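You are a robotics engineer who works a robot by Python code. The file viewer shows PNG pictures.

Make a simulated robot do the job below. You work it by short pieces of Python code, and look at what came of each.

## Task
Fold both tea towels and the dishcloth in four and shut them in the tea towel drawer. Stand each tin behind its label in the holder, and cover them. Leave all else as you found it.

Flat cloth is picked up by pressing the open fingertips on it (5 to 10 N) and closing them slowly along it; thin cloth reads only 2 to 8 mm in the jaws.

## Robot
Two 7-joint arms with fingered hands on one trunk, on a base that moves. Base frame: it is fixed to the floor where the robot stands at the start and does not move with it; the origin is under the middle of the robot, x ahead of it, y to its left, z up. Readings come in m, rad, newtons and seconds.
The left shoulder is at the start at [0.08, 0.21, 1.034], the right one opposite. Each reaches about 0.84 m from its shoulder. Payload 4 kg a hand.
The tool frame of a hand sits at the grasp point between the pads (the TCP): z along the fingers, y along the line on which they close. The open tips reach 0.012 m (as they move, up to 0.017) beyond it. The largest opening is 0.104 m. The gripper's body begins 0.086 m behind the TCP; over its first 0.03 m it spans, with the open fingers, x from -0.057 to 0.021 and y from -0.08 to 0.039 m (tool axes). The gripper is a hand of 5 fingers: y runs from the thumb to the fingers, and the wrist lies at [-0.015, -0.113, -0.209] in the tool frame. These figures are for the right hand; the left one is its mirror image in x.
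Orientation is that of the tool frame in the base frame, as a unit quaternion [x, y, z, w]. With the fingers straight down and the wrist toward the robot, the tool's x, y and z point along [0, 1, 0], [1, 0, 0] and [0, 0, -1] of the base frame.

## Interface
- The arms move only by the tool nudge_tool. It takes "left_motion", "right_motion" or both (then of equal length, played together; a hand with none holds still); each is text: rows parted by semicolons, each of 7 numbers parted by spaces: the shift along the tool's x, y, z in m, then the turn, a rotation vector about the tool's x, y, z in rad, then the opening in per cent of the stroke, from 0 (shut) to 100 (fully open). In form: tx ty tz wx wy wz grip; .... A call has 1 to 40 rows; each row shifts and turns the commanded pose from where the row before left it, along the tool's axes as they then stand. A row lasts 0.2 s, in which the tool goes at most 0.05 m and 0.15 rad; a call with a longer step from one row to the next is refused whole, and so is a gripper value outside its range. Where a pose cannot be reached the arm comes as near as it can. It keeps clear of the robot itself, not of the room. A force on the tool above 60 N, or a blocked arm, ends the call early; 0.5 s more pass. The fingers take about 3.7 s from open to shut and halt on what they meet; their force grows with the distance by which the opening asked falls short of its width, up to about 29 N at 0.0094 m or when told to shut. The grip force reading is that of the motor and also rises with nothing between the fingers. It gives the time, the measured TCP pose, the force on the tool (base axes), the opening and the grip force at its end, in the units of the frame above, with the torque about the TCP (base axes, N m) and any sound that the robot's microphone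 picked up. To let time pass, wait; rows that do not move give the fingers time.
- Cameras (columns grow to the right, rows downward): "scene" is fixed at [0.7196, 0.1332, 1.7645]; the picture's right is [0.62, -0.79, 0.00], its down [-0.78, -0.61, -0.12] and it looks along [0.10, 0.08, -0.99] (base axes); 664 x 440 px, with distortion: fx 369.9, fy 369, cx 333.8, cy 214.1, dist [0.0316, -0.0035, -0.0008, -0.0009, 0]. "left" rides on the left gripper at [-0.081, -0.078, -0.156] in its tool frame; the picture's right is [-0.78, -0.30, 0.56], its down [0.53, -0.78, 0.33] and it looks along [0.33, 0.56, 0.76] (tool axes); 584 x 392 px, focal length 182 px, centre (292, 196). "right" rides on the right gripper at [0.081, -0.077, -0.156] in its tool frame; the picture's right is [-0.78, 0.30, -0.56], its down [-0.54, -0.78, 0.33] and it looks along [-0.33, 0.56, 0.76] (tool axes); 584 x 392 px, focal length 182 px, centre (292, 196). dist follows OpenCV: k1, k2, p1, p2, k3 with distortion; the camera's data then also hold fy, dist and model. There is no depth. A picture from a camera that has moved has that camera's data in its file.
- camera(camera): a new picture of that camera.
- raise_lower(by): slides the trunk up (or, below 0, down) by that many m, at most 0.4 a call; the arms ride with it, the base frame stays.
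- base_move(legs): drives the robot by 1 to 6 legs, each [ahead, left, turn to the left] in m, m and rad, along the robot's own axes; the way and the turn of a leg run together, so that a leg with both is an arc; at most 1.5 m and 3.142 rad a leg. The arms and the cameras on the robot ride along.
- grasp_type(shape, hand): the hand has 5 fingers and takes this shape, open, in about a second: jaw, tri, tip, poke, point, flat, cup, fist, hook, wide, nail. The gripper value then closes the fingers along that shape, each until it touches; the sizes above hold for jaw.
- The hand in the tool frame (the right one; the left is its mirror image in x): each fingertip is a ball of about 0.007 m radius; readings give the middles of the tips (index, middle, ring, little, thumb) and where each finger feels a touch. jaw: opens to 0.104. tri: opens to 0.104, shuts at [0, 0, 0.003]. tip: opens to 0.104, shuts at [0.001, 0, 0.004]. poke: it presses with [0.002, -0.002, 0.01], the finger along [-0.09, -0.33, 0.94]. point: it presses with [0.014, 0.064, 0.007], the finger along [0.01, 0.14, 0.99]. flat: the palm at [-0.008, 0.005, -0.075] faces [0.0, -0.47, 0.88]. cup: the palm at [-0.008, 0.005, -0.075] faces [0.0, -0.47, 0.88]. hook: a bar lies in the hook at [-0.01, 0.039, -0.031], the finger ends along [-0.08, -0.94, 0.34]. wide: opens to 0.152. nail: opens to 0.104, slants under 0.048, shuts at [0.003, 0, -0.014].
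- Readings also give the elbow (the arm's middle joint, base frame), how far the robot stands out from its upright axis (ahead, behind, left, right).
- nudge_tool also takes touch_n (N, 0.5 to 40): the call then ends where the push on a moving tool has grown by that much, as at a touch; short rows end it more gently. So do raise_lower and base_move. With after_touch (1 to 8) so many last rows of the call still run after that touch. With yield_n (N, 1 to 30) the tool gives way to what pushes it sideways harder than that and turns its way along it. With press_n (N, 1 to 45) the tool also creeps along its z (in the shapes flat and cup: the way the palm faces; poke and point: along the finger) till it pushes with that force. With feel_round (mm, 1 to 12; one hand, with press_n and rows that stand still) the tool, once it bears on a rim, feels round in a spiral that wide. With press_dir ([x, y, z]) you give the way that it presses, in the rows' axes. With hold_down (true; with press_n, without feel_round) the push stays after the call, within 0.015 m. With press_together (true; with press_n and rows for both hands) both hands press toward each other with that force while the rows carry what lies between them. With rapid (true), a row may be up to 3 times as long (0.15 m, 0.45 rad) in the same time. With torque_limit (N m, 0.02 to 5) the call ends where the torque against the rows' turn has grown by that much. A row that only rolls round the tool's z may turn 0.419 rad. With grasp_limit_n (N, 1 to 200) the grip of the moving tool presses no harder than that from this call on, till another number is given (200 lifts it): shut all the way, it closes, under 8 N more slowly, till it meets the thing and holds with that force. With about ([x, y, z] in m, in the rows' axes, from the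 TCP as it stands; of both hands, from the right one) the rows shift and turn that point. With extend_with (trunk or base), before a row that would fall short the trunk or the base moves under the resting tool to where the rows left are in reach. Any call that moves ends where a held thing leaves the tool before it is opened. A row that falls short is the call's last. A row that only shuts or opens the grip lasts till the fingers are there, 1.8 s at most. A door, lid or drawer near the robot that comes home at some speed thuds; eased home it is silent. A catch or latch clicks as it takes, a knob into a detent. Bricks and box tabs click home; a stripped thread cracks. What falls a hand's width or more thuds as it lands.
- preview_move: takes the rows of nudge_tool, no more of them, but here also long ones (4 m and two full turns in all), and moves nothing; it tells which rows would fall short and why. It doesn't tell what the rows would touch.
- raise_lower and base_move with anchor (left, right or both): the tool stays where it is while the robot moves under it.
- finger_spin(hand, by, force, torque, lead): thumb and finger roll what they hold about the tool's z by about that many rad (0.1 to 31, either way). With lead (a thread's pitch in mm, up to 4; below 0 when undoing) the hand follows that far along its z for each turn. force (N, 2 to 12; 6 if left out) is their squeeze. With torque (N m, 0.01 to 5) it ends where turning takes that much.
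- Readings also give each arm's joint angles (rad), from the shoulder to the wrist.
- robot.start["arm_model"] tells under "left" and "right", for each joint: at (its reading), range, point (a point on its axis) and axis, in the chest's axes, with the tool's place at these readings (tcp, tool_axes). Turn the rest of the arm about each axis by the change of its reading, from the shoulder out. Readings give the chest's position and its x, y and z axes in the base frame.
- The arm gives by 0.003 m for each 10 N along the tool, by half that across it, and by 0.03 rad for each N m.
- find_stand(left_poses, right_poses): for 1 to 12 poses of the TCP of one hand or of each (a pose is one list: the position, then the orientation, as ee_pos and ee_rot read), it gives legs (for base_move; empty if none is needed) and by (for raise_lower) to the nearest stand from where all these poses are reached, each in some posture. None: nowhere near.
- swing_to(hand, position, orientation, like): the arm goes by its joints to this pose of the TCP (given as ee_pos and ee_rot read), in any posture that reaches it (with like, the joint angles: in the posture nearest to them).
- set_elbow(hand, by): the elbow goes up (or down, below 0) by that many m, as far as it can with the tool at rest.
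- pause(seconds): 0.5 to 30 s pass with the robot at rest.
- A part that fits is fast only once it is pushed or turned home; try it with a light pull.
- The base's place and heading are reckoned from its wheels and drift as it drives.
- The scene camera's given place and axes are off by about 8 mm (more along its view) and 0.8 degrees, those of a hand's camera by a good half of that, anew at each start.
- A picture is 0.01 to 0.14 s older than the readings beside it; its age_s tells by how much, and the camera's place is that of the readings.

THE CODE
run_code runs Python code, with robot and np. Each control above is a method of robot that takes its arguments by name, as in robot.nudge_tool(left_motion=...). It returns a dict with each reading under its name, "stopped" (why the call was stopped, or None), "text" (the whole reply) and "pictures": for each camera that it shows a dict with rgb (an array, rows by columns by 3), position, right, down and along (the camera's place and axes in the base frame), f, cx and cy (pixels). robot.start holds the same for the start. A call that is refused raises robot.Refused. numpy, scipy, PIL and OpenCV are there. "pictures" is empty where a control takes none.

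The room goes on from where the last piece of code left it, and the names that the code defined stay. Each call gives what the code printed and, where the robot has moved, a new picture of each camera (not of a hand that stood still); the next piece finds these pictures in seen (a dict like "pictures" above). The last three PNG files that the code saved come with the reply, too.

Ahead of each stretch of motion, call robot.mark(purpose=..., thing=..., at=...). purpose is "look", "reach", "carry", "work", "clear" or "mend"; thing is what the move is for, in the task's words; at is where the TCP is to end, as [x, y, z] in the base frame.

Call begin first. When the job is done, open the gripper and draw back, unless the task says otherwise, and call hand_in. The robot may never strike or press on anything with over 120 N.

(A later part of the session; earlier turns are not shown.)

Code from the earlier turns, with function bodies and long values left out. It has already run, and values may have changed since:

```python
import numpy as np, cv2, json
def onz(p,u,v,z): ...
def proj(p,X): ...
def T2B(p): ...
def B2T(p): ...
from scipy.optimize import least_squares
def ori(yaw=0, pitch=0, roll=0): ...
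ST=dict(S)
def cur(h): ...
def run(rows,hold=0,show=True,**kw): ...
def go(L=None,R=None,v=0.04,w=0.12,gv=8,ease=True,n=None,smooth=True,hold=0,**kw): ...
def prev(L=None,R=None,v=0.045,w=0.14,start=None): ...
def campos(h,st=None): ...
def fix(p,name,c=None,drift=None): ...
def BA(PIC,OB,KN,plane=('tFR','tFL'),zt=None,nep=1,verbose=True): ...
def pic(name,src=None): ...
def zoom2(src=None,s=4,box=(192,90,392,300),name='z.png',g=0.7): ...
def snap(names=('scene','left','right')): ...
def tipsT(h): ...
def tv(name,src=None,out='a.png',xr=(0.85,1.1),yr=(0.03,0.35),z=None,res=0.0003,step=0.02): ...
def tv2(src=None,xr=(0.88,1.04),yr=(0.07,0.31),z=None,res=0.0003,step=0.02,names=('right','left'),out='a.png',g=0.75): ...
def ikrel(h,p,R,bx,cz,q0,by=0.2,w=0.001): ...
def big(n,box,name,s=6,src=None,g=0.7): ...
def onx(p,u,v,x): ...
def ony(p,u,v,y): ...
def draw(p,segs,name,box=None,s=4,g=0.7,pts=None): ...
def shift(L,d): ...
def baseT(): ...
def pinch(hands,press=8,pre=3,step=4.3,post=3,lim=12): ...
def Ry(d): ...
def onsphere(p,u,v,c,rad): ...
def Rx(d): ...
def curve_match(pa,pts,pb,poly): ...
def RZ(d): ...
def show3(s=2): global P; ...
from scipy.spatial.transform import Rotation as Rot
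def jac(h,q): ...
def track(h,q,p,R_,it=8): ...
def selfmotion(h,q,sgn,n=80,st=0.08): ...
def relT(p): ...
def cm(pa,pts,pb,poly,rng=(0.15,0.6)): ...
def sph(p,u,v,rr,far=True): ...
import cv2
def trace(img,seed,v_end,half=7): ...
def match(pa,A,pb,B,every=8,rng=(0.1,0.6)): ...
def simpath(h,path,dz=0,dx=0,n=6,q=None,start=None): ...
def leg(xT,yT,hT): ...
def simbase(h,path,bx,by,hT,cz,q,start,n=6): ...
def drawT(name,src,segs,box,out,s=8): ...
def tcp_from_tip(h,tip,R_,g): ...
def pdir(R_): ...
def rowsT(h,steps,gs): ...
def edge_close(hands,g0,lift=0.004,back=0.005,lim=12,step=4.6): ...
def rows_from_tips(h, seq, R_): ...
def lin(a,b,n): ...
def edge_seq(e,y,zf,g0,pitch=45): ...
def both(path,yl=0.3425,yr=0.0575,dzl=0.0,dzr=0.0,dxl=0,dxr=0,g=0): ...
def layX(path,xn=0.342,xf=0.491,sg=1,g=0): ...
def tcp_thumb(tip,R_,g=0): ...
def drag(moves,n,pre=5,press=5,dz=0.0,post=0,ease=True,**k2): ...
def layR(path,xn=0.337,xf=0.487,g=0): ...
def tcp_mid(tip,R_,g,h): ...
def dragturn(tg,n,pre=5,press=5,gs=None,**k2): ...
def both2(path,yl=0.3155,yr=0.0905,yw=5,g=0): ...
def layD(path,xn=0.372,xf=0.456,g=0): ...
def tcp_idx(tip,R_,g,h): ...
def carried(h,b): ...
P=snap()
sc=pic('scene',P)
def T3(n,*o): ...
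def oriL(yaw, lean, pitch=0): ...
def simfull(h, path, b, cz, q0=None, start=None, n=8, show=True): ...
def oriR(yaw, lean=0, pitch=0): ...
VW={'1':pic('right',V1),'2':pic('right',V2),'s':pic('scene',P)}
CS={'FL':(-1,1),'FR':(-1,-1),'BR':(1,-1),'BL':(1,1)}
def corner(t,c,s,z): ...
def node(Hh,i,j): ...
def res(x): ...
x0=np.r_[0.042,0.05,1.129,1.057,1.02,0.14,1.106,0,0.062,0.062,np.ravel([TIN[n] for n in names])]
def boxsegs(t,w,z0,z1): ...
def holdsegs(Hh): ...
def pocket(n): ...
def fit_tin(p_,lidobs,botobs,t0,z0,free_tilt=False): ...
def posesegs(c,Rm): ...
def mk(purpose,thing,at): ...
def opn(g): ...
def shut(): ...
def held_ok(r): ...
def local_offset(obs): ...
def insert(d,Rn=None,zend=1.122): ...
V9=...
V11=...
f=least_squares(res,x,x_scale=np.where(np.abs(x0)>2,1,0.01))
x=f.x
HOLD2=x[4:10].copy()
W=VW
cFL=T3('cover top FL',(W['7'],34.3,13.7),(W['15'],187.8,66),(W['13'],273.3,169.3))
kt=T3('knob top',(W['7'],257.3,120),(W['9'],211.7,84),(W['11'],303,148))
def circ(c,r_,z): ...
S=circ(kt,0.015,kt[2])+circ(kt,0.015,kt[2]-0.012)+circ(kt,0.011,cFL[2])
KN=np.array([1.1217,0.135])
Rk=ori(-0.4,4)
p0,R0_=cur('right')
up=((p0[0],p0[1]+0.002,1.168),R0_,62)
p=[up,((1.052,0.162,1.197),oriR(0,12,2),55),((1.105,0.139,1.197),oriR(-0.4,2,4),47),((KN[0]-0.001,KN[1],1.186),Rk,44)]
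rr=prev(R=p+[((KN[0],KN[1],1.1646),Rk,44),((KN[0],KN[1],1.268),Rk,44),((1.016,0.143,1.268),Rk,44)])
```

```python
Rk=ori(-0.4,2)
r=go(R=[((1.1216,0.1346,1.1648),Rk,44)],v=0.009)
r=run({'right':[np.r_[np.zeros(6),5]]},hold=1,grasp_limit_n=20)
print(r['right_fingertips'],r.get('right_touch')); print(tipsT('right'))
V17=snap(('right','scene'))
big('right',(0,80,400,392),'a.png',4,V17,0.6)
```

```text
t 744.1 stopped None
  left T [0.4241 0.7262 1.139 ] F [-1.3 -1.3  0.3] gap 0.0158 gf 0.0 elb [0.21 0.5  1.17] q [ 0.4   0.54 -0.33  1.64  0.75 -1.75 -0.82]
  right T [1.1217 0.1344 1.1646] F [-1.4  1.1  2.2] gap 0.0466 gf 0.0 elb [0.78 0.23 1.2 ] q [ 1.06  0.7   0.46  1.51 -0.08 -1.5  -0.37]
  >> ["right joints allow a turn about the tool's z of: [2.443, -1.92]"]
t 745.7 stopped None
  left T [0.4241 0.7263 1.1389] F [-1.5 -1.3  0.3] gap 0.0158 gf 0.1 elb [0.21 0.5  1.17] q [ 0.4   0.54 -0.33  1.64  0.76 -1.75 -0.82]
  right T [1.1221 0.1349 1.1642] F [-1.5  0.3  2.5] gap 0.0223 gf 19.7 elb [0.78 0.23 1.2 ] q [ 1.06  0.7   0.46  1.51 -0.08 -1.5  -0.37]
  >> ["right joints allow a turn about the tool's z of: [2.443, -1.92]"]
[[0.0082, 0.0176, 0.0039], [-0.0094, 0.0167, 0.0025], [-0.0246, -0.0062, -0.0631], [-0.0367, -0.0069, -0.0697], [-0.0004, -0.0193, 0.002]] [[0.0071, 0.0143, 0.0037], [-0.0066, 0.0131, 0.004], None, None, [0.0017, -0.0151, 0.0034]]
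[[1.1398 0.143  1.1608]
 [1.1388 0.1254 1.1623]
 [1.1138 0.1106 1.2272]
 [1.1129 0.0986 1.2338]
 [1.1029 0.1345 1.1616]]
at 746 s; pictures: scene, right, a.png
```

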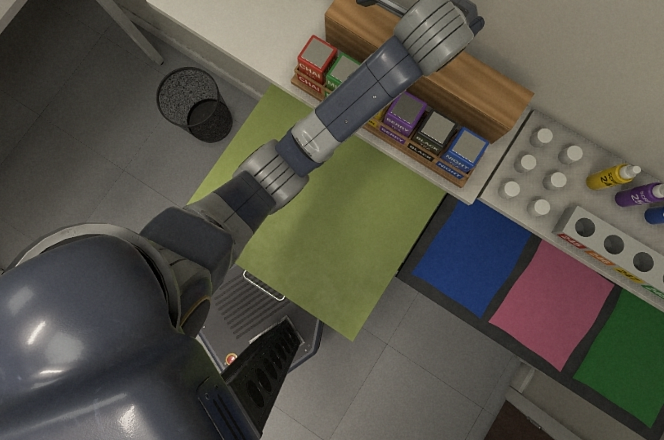

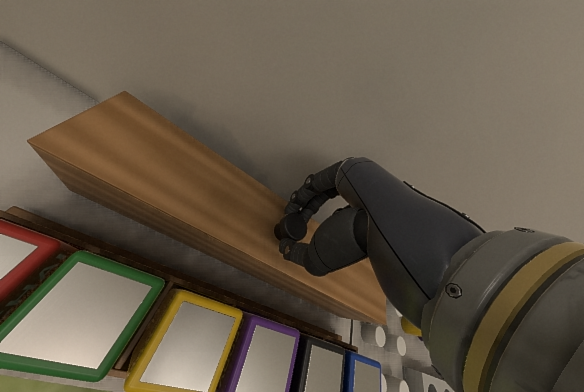

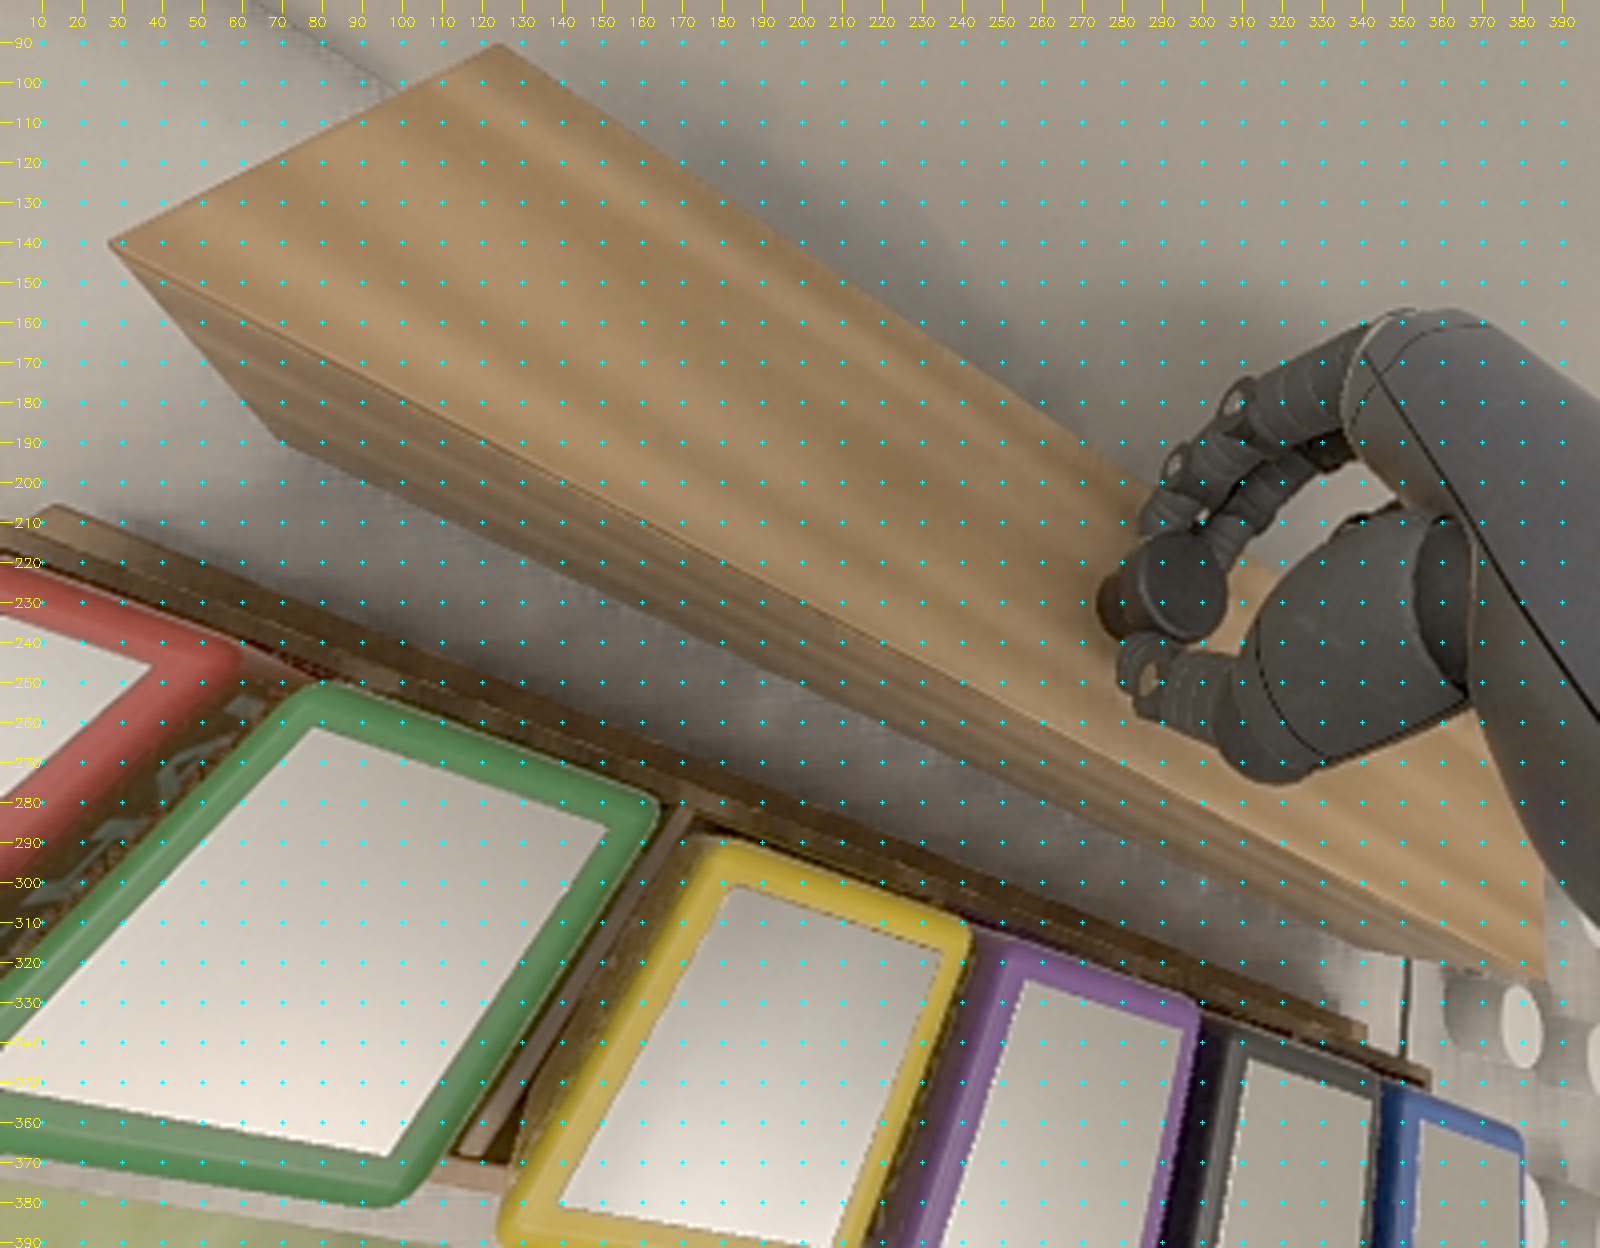

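```python
CD=np.array([0.077,0.389,0.083])
def cpt(c,Rm,k,top): return c+Rm@np.r_[np.array(CS[k])*CD[:2]/2,0 if top else -CD[2]]
def fit_cover(obs,c0,prior=None):
    def rs(v):
        Rm=RZ(v[3])@Rot.from_rotvec(np.radians([v[4],v[5],0])).as_matrix(); e=[]
        for p_,k,top,u,vv,*dd in obs: e+=list(proj(p_,T2B(cpt(v[:3],Rm,k,top)-(dd[0] if dd else 0)))[0]-[u,vv])
        if prior is not None: e+=list((v[:3]+Rm@[0,0,0.02]-prior)/0.001)
        return np.array(e)
    f=least_squares(rs,np.r_[c0,0,0,0],x_scale=[.01,.01,.01,1,1,1]); v=f.x
    Rm=RZ(v[3])@Rot.from_rotvec(np.radians([v[4],v[5],0])).as_matrix()
    print('top centre',v[:3],'yaw,rx,ry',v[3:],'bottom centre',v[:3]+Rm@[0,0,-CD[2]],'res',np.round(f.fun,1)); return v[:3],Rm
def coversegs(c,Rm):
    cs=['FL','FR','BR','BL']; S=[]
    for i in range(4):
        a,b=cs[i],cs[(i+1)%4]
        S+=[(cpt(c,Rm,a,1),cpt(c,Rm,b,1)),(cpt(c,Rm,a,0),cpt(c,Rm,b,0)),(cpt(c,Rm,a,0),cpt(c,Rm,a,1))]
    return S
w=pic('right',V17)
c,Rm=fit_cover([(w,'FL',1,26.3,140),(w,'BL',1,124,90),(w,'FL',0,70.5,191),(w,'FR',1,386.3,324.5),(w,'FR',0,337,316.5)],(1.1215,0.1345,1.1416))
pG,RG=cur('right'); print('knob grip in tool',RG.T@(c+Rm@[0,0,0.02]-pG))
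mk('carry','cover',(1.0165,0.143,1.179))
r=go(R=[((pG[0]-0.001,pG[1],1.19),Rk,5),((pG[0]-0.012,pG[1]+0.001,1.262),Rk,5)],v=0.016)
print(r['right_fingertips'],r.get('right_touch'))
V18=snap(('right','scene'))
big('right',(0,80,400,392),'a.png',4,V18,0.6)
```

```text
top centre [1.1232 0.134  1.1417] yaw,rx,ry [-0.9856  0.1977 -0.0291] bottom centre [1.1232 0.1342 1.0587] res [ 0.2  0.6  0.1  0.6 -1.  -1.6 -0.9  0.2  2.  -0.1]
knob grip in tool [-0.0009  0.001   0.0026]
t 747.7 stopped None
  left T [0.4243 0.7262 1.1389] F [-1.1 -0.7  0.4] gap 0.0158 gf 0.1 elb [0.21 0.5  1.17] q [ 0.4   0.54 -0.33  1.64  0.76 -1.75 -0.82]
  right T [1.11   0.1355 1.2627] F [-1.5  0.2 -3.2] gap 0.0219 gf 20.1 elb [0.83 0.23 1.24] q [ 1.09  0.91  0.41  1.59 -0.15 -1.77 -0.36]
  >> ["right joints allow a turn about the tool's z of: [2.269, -1.92]"]
[[0.0082, 0.0176, 0.0039], [-0.0092, 0.0179, 0.0045], [-0.0254, -0.005, -0.0653], [-0.0366, -0.0049, -0.071], [-0.0004, -0.0193, 0.002]] [[0.007, 0.0135, 0.0043], [-0.0058, 0.013, 0.0038], None, None, [0.0008, -0.0142, 0.0025]]
at 748 s; pictures: scene, right, a.png
```

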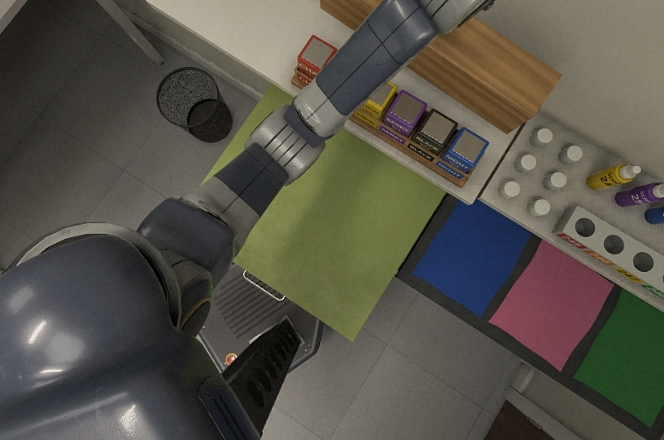

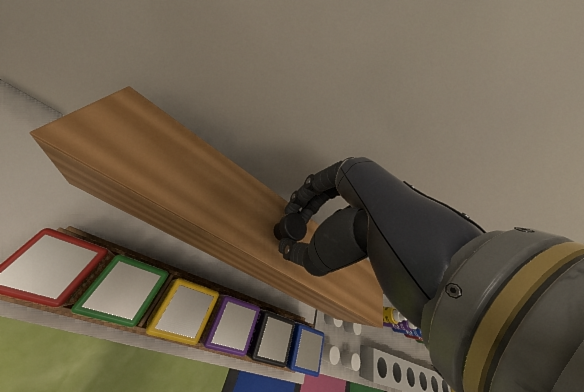

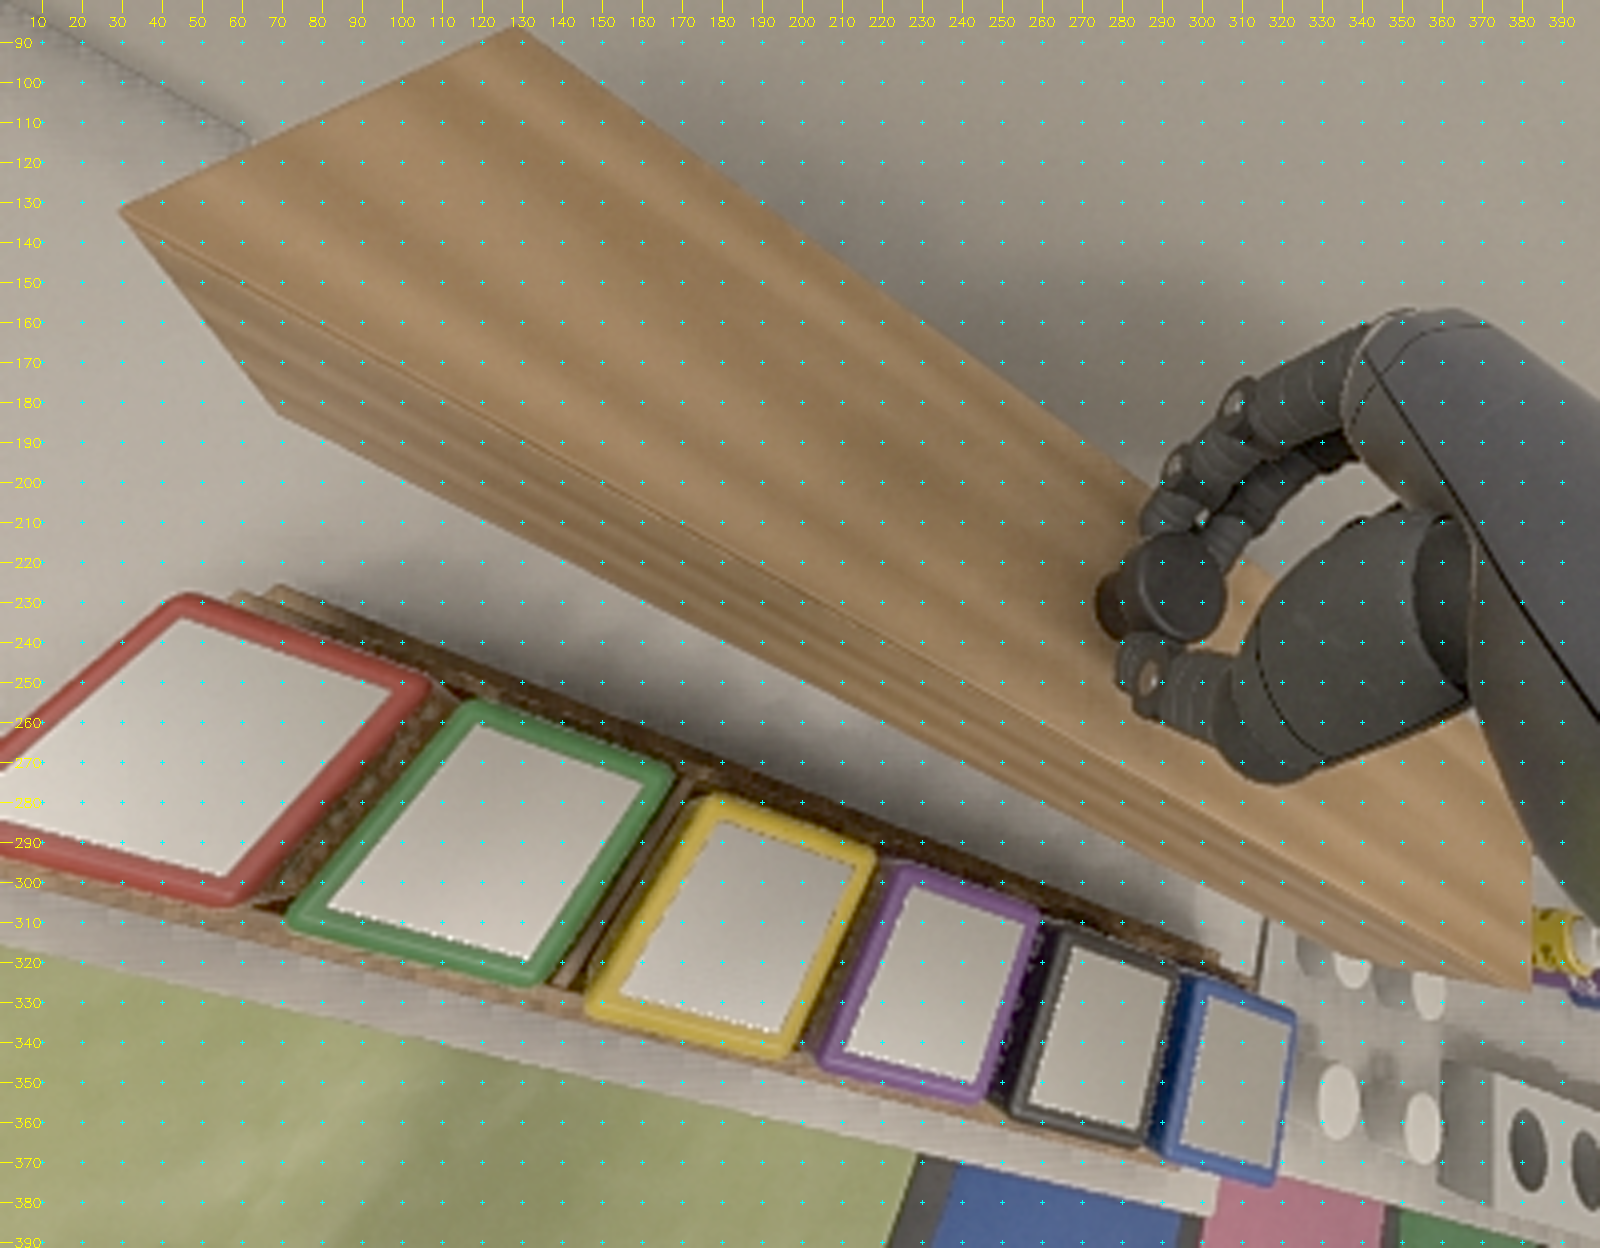

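```python
w=pic('right',V18); p1,R1=cur('right')
ob18=[(w,'FL',1,28.8,131.7),(w,'BL',1,129,85.7),(w,'FL',0,68.8,182.5),(w,'FR',1,382.5,327),(w,'FR',0,332.7,318.8)]
c,Rm=fit_cover(ob18,p1-[0,0,0.023])
print('in tool',R1.T@(c+Rm@[0,0,0.02]-p1))
for k in CS: print(k,cpt(c,Rm,k,0))
drawT('right',V18,coversegs(c,Rm),(0,80,400,392),'a.png',4)
big('scene',(300,0,580,200),'b.png',5,V18)
```

```text
top centre [1.1112 0.1349 1.2395] yaw,rx,ry [-2.8141  1.9609  0.1118] bottom centre [1.1112 0.1377 1.1565] res [ 0.3 -0.2 -0.2 -0.2 -0.3  0.2 -1.5  0.5  2.  -0.3]
in tool [-0.0013  0.0011  0.0033]
FL [1.0823 0.3338 1.1632]
FR [ 1.0632 -0.0545  1.1499]
BR [ 1.1401 -0.0583  1.1498]
BL [1.1592 0.33   1.1631]
at 748 s; pictures: a.png, b.png
```

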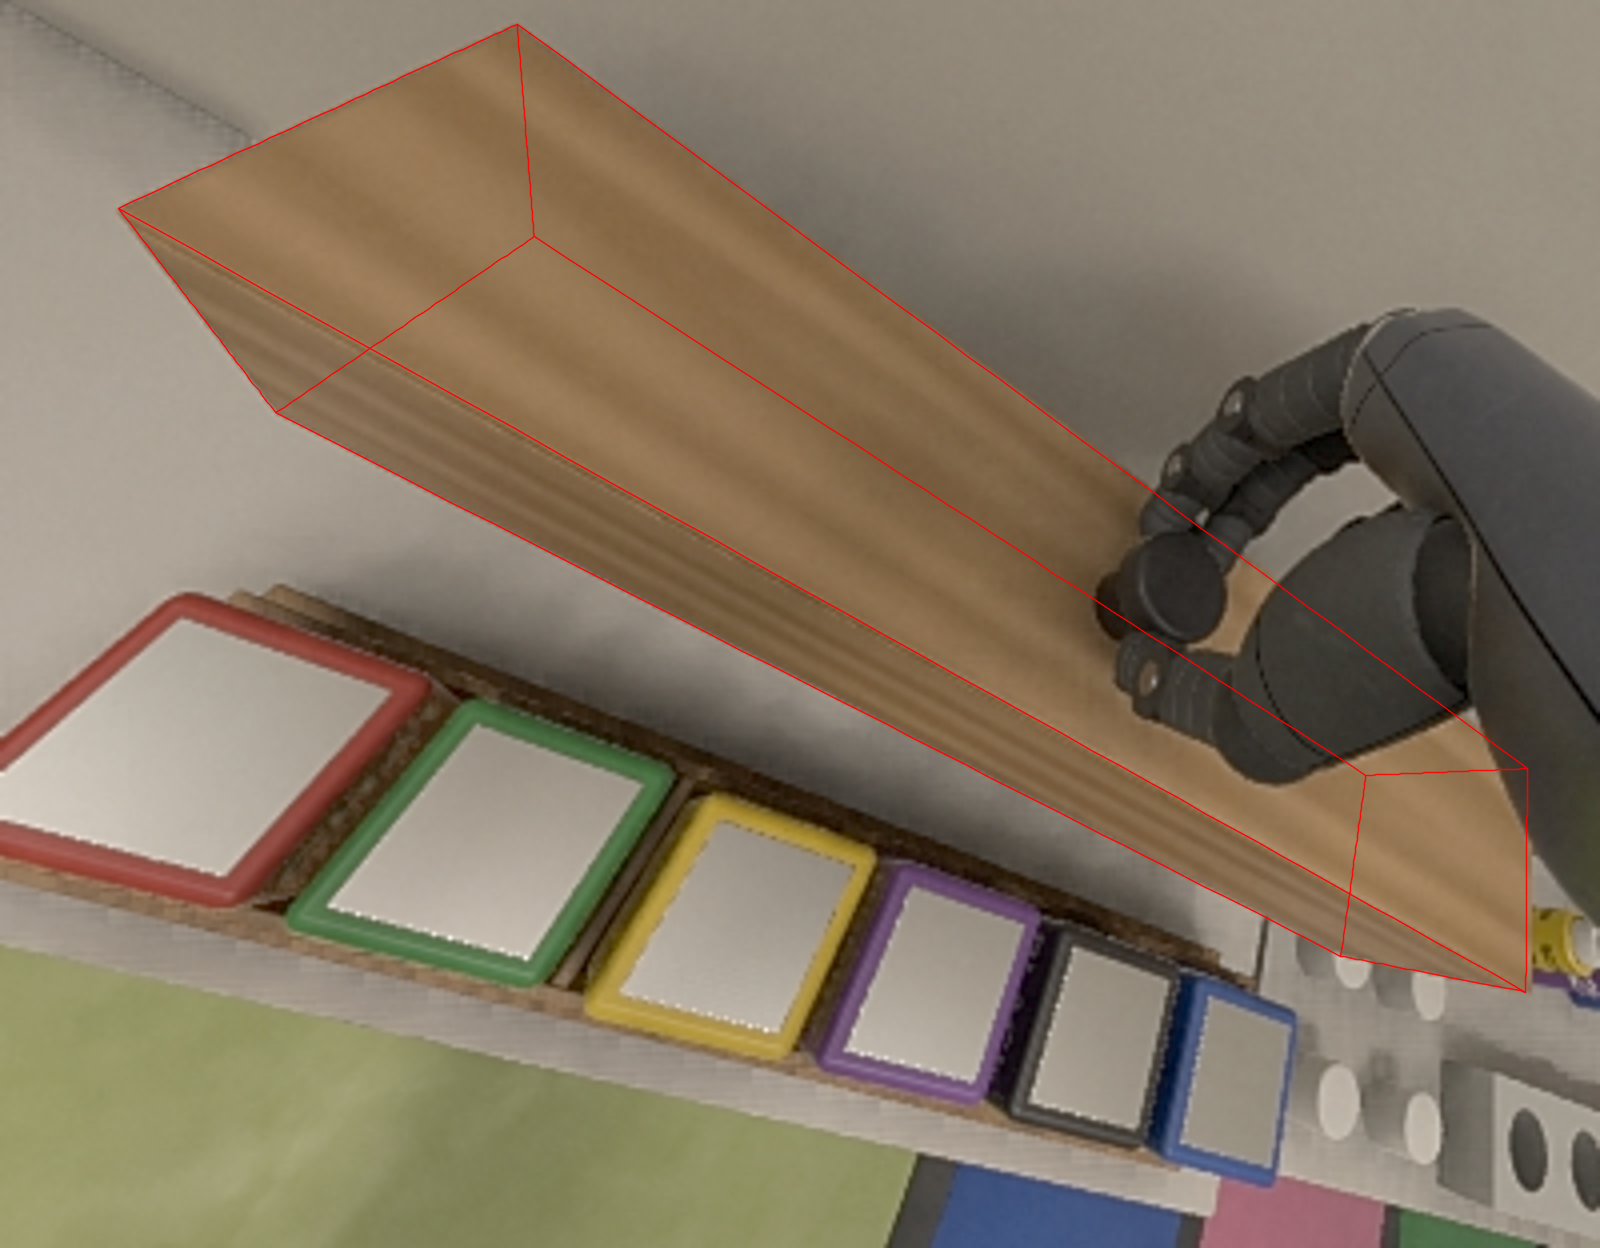

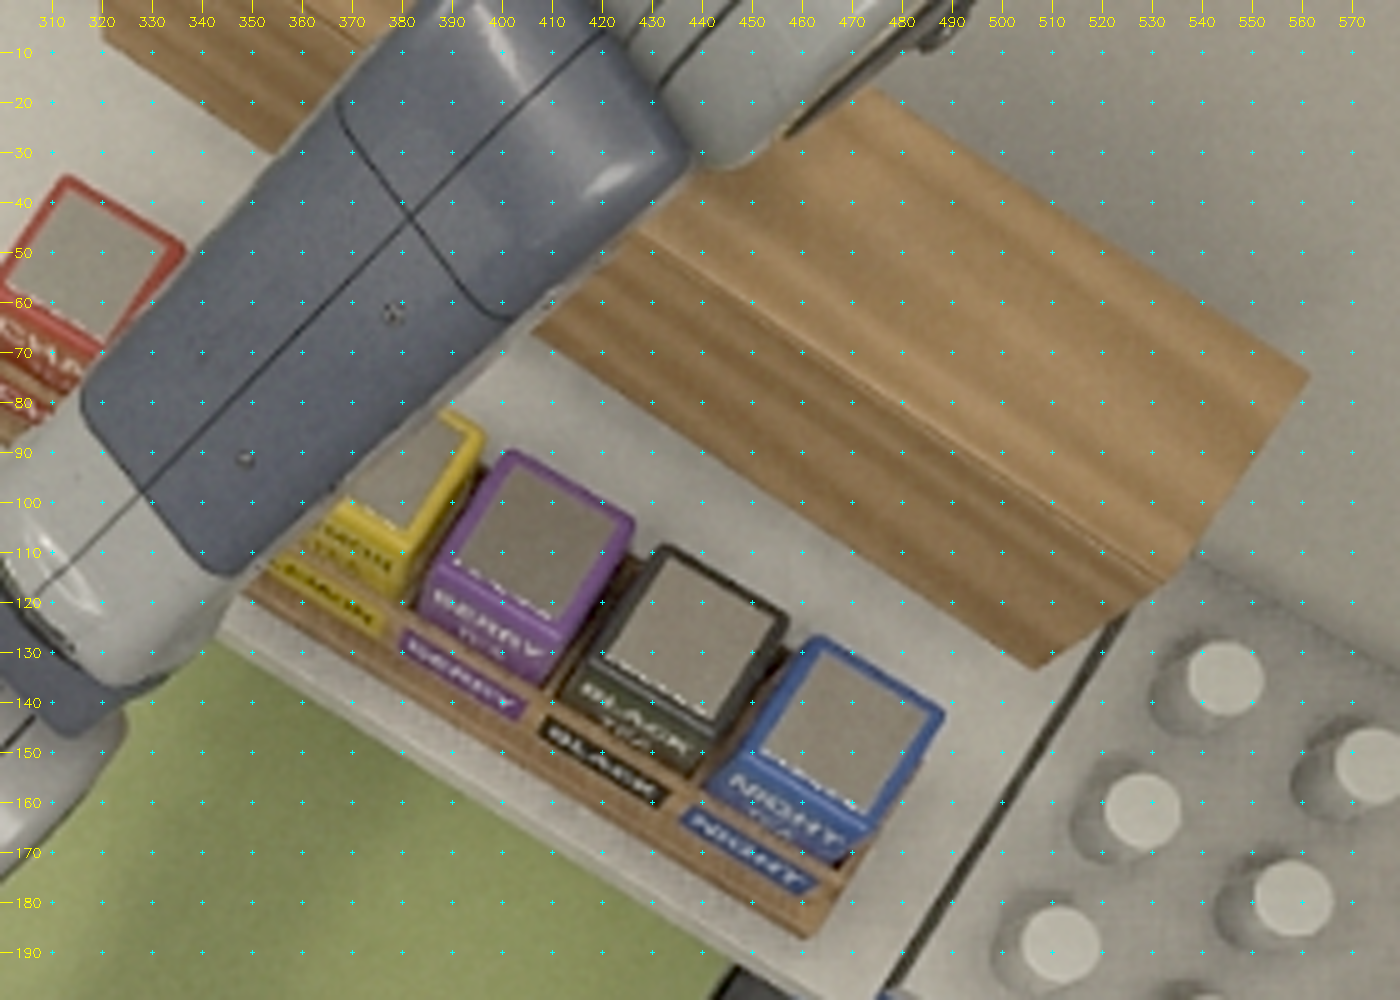

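```python
HY=-0.42; HC=np.array([1.016,0.1429])
def cover_target(c,Rm,zb,d=(0,0),yaw=HY):
    p1,R1=cur('right'); D=RZ(yaw)@Rm.T
    ct=np.array([HC[0]+d[0],HC[1]+d[1],zb+CD[2]])
    return ct+D@(p1-c),D@R1
pa,Ra=cover_target(c,Rm,1.164); pb,_=cover_target(c,Rm,1.156)
p=[((1.088,0.137,pa[2]-0.001),Ra,5),((pa[0]+0.012,pa[1],pa[2]),Ra,5),(pb,Ra,5)]
print(p[0][0],p[1][0],pb)
rr=prev(R=p)
if 'fall short' not in rr['text']:
    r=go(R=p,v=0.011,w=0.02)
    print(r['right_fingertips'],r.get('right_touch'))
    V19=snap(('right','scene'))
    big('right',(0,80,400,392),'a.png',4,V19,0.6)
    big('scene',(270,0,540,200),'b.png',5,V19)
```

```text
(1.088, 0.137, np.float64(1.2692076936888523)) (np.float64(1.026727144039181), np.float64(0.14428547147277485), np.float64(1.2702076936888522)) [1.0147 0.1443 1.2622]
every row is in reach
right fingertips at the last pose, as now bent (base frame): [[1.015, 0.243, 1.258], [1.016, 0.226, 1.259], [0.993, 0.21, 1.328], [0.994, 0.198, 1.334], [0.979, 0.231, 1.259]]
t 750.6 stopped None
  left T [0.4242 0.7263 1.1389] F [-1.  -0.8  0.5] gap 0.0158 gf 0.0 elb [0.21 0.5  1.17] q [ 0.4   0.54 -0.33  1.64  0.75 -1.75 -0.82]
  right T [1.015  0.1442 1.2621] F [0.7 0.3 0. ] gap 0.0217 gf 20.0 elb [0.79 0.23 1.2 ] q [ 1.05  0.75  0.43  1.97 -0.11 -2.   -0.43]
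  >> ["right joints allow a turn about the tool's z of: [3.142, 0.0]"]
[[0.0082, 0.0176, 0.0039], [-0.0092, 0.0179, 0.0045], [-0.0268, -0.0038, -0.0659], [-0.0366, -0.0049, -0.071], [-0.0004, -0.0193, 0.002]] [[0.0059, 0.0141, 0.0039], [-0.0064, 0.0131, 0.004], None, None, [0.0001, -0.015, 0.0029]]
at 751 s; pictures: scene, right, a.png, b.png
```

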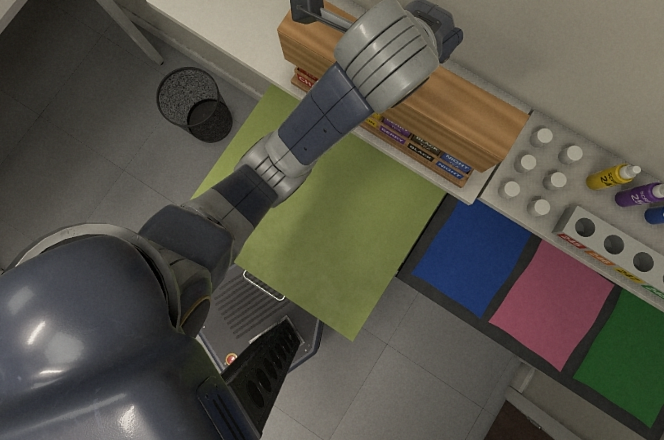

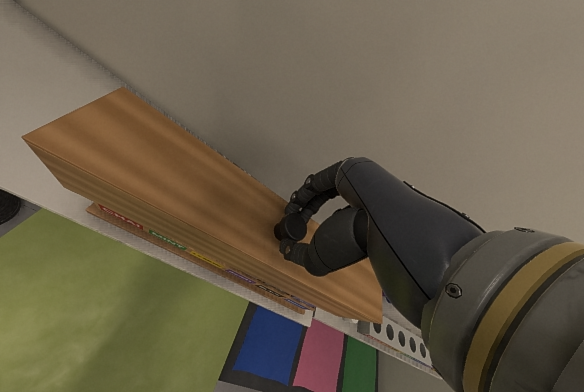

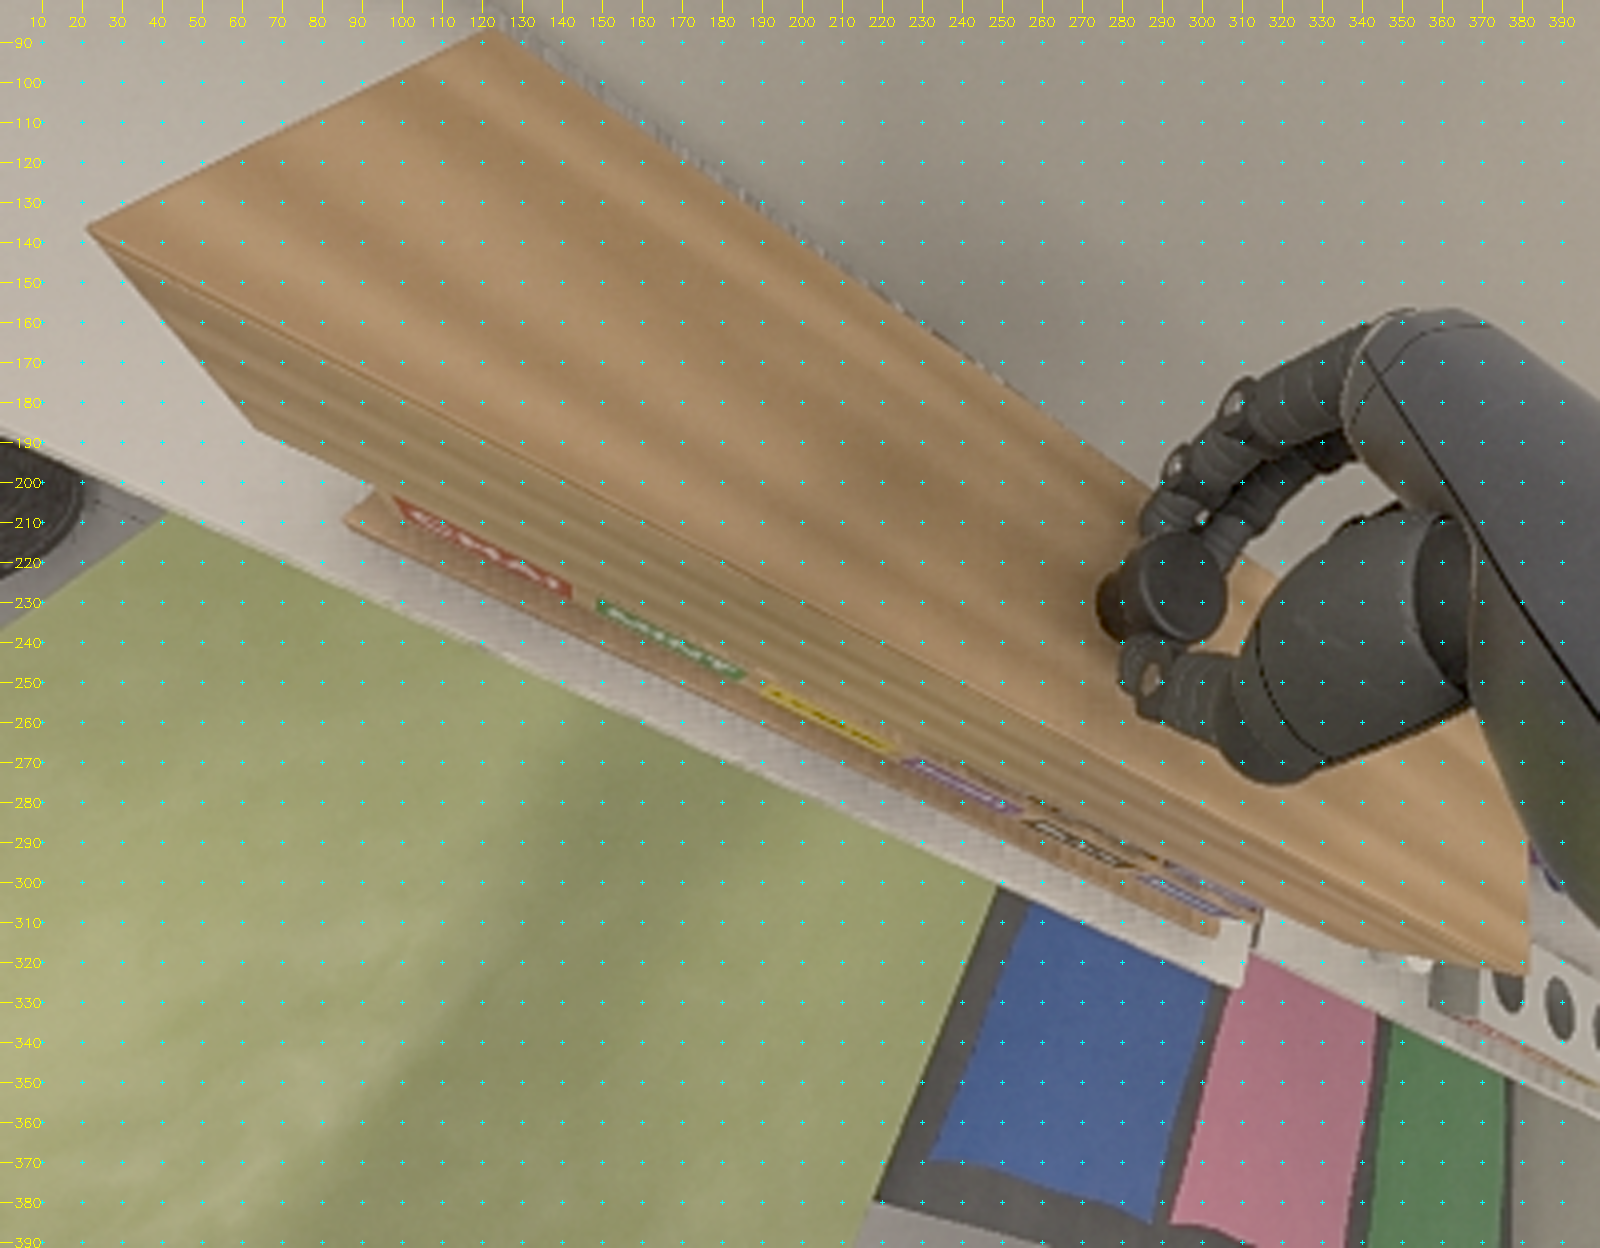

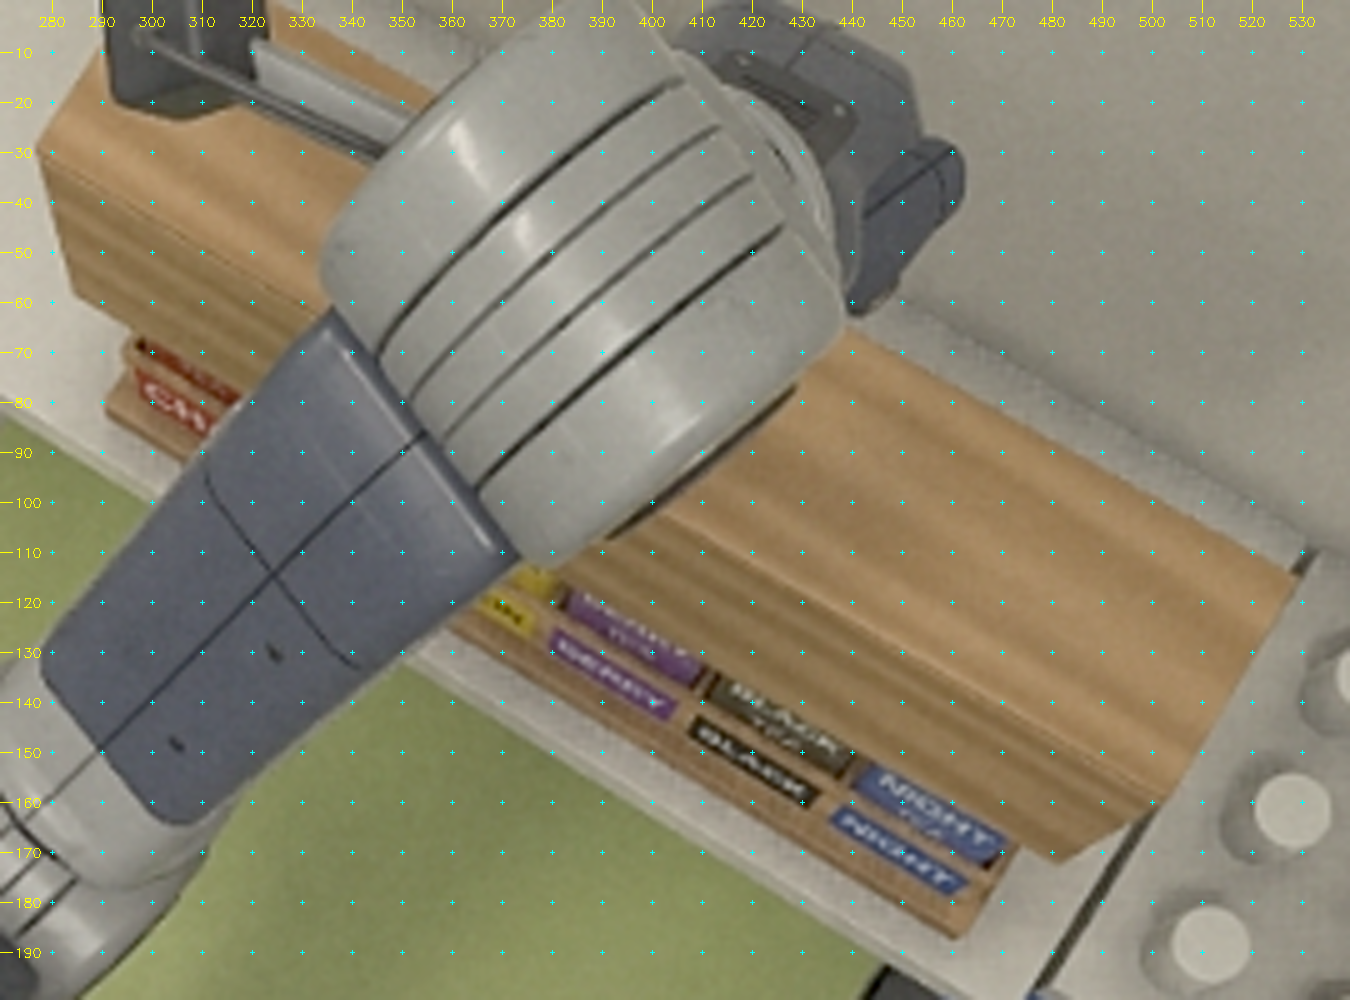

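```python
SO=np.array([0.0018,0.0044,0.0034])
w=pic('right',V19); s_=pic('scene',V19); p1,R1=cur('right')
obh=[(w,'FL',1,21,136.4),(w,'BL',1,123.5,86.2),(w,'FL',0,64,187),(w,'FR',1,381.7,323.4),(w,'FR',0,333,315)]
obs=[(s_,'FL',1,276.6,29.4,SO),(s_,'FL',0,284.4,58.4,SO),(s_,'FR',1,504,158.4,SO),(s_,'FR',0,481,172.2,SO),(s_,'BR',1,528.6,114.3,SO)]
fit_cover(obh,p1-[0,0,0.023]); fit_cover(obs,p1-[0,0,0.023])
c,Rm=fit_cover(obh+obs,p1-[0,0,0.023])
for k in CS: print(k,cpt(c,Rm,k,0))
print('in tool',R1.T@(c+Rm@[0,0,0.02]-p1))
# reference: cover at rest in the scene picture
fit_cover([(sc,'FL',1,323,16.3,SO),(sc,'FL',0,324.6,42.8,SO),(sc,'FR',1,511.6,128,SO),(sc,'FR',0,491.3,143.4,SO),(sc,'BR',1,533.4,92.8,SO)],(1.1215,0.1345,1.1416))
print('plate FL',B2T(onz(w,84.6,209.3,1.0728)),'plate FR',B2T(onz(w,304,312.8,1.0728)))
```

```text
top centre [1.0161 0.1421 1.2389] yaw,rx,ry [ 1.2402  0.7056 -0.0455] bottom centre [1.0162 0.1431 1.1559] res [ 0.4  0.3 -0.2 -0.2 -0.5 -0.4 -1.2  0.1  1.8  0.2]
top centre [1.018  0.1438 1.2383] yaw,rx,ry [1.208  0.2854 0.5443] bottom centre [1.0172 0.1442 1.1553] res [ 0.1 -0.3 -0.2  0.4 -0.3  0.   0.  -0.4  0.3  0.2]
top centre [1.0169 0.1433 1.2386] yaw,rx,ry [1.2355 0.3194 0.1983] bottom centre [1.0166 0.1438 1.1556] res [ 0.5 -0.5 -0.8 -0.1 -0.3 -0.6 -0.9 -0.6  2.1 -0.1 -0.1  0.4 -0.2  0.8 -0.4  0.8  0.1  0.   0.4  0.8]
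FL [0.9739 0.3374 1.1568]
FR [ 0.9823 -0.0515  1.1547]
BR [ 1.0593 -0.0498  1.1544]
BL [1.0509 0.3391 1.1566]
in tool [-0.001   0.0018  0.0036]
top centre [1.1233 0.1343 1.1392] yaw,rx,ry [-0.3308  0.2926  0.5997] bottom centre [1.1224 0.1347 1.0562] res [ 0.2 -0.2 -0.1  0.3 -0.2  0.4 -0.2 -0.1  0.2 -0.4]
plate FL [0.9757 0.3394 1.0728] plate FR [ 0.9764 -0.0516  1.0728]
at 751 s; pictures: none, as the robot has not moved
```

```python
def dif(a,b): 
    A=cv2.cvtColor(a['rgb'],cv2.COLOR_RGB2GRAY).astype(np.float32);B=cv2.cvtColor(b['rgb'],cv2.COLOR_RGB2GRAY).astype(np.float32)
    out=[]
    for u,v in((21,136),(123,86),(64,187),(381,323)):
        T_=A[v-10:v+11,u-10:u+11]; Sx=B[v-18:v+19,u-18:u+19]
        m=cv2.matchTemplate(Sx,T_,cv2.TM_CCOEFF_NORMED); j=np.unravel_index(m.argmax(),m.shape); out.append((int(j[1]-8),int(j[0]-8)))
    return out
V20=snap(('right','scene'))
print(dif(V19['right'],seen['right']),dif(V19['right'],V20['right']))
print({k:v for k,v in V20['right'].items() if k!='rgb'})
```

```text
[(0, 0), (0, 0), (0, 0), (0, 0)] [(0, 0), (0, 0), (0, 0), (0, 0)]
{'position': array([0.905 , 0.3086, 1.4117]), 'right': array([ 0.3666, -0.7184,  0.5912]), 'down': array([-0.6936, -0.6346, -0.341 ]), 'along': array([ 0.6201, -0.285 , -0.731 ]), 'f': 181.6, 'cx': 292.0, 'cy': 196.0, 'age_s': 0.05}
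at 751 s; pictures: none, as the robot has not moved
```

```python
pa,Ra=cover_target(c,Rm,1.148); pb,_=cover_target(c,Rm,1.116)
r=go(R=[(pa,Ra,5),(pb,Ra,5)],v=0.005,w=0.008,ease=False,smooth=False,touch_n=6)
print(r['right_fingertips'],r.get('right_touch'))
V21=snap(('right','scene'))
big('right',(0,80,400,392),'a.png',4,V21,0.6)
big('scene',(270,0,540,200),'b.png',5,V21)
```

```text
t 753.1 stopped None
  left T [0.4241 0.7262 1.1389] F [-0.9 -0.9  0.5] gap 0.0158 gf 0.2 elb [0.21 0.5  1.17] q [ 0.4   0.54 -0.33  1.64  0.75 -1.75 -0.82]
  right T [1.0131 0.1441 1.2219] F [-1.8  0.9  0.5] gap 0.0216 gf 19.9 elb [0.75 0.23 1.18] q [ 1.01  0.6   0.47  1.99 -0.08 -1.86 -0.39]
  >> ["right joints allow a turn about the tool's z of: [3.665, -1.222]"]
[[0.0082, 0.0176, 0.0039], [-0.0092, 0.0179, 0.0045], [-0.0268, -0.0038, -0.0659], [-0.0366, -0.0049, -0.071], [0.0008, -0.02, 0.0021]] [[0.0066, 0.0138, 0.0038], [-0.0064, 0.0134, 0.0036], None, None, [0.0007, -0.0148, 0.0032]]
at 753 s; pictures: scene, right, a.png, b.png
```

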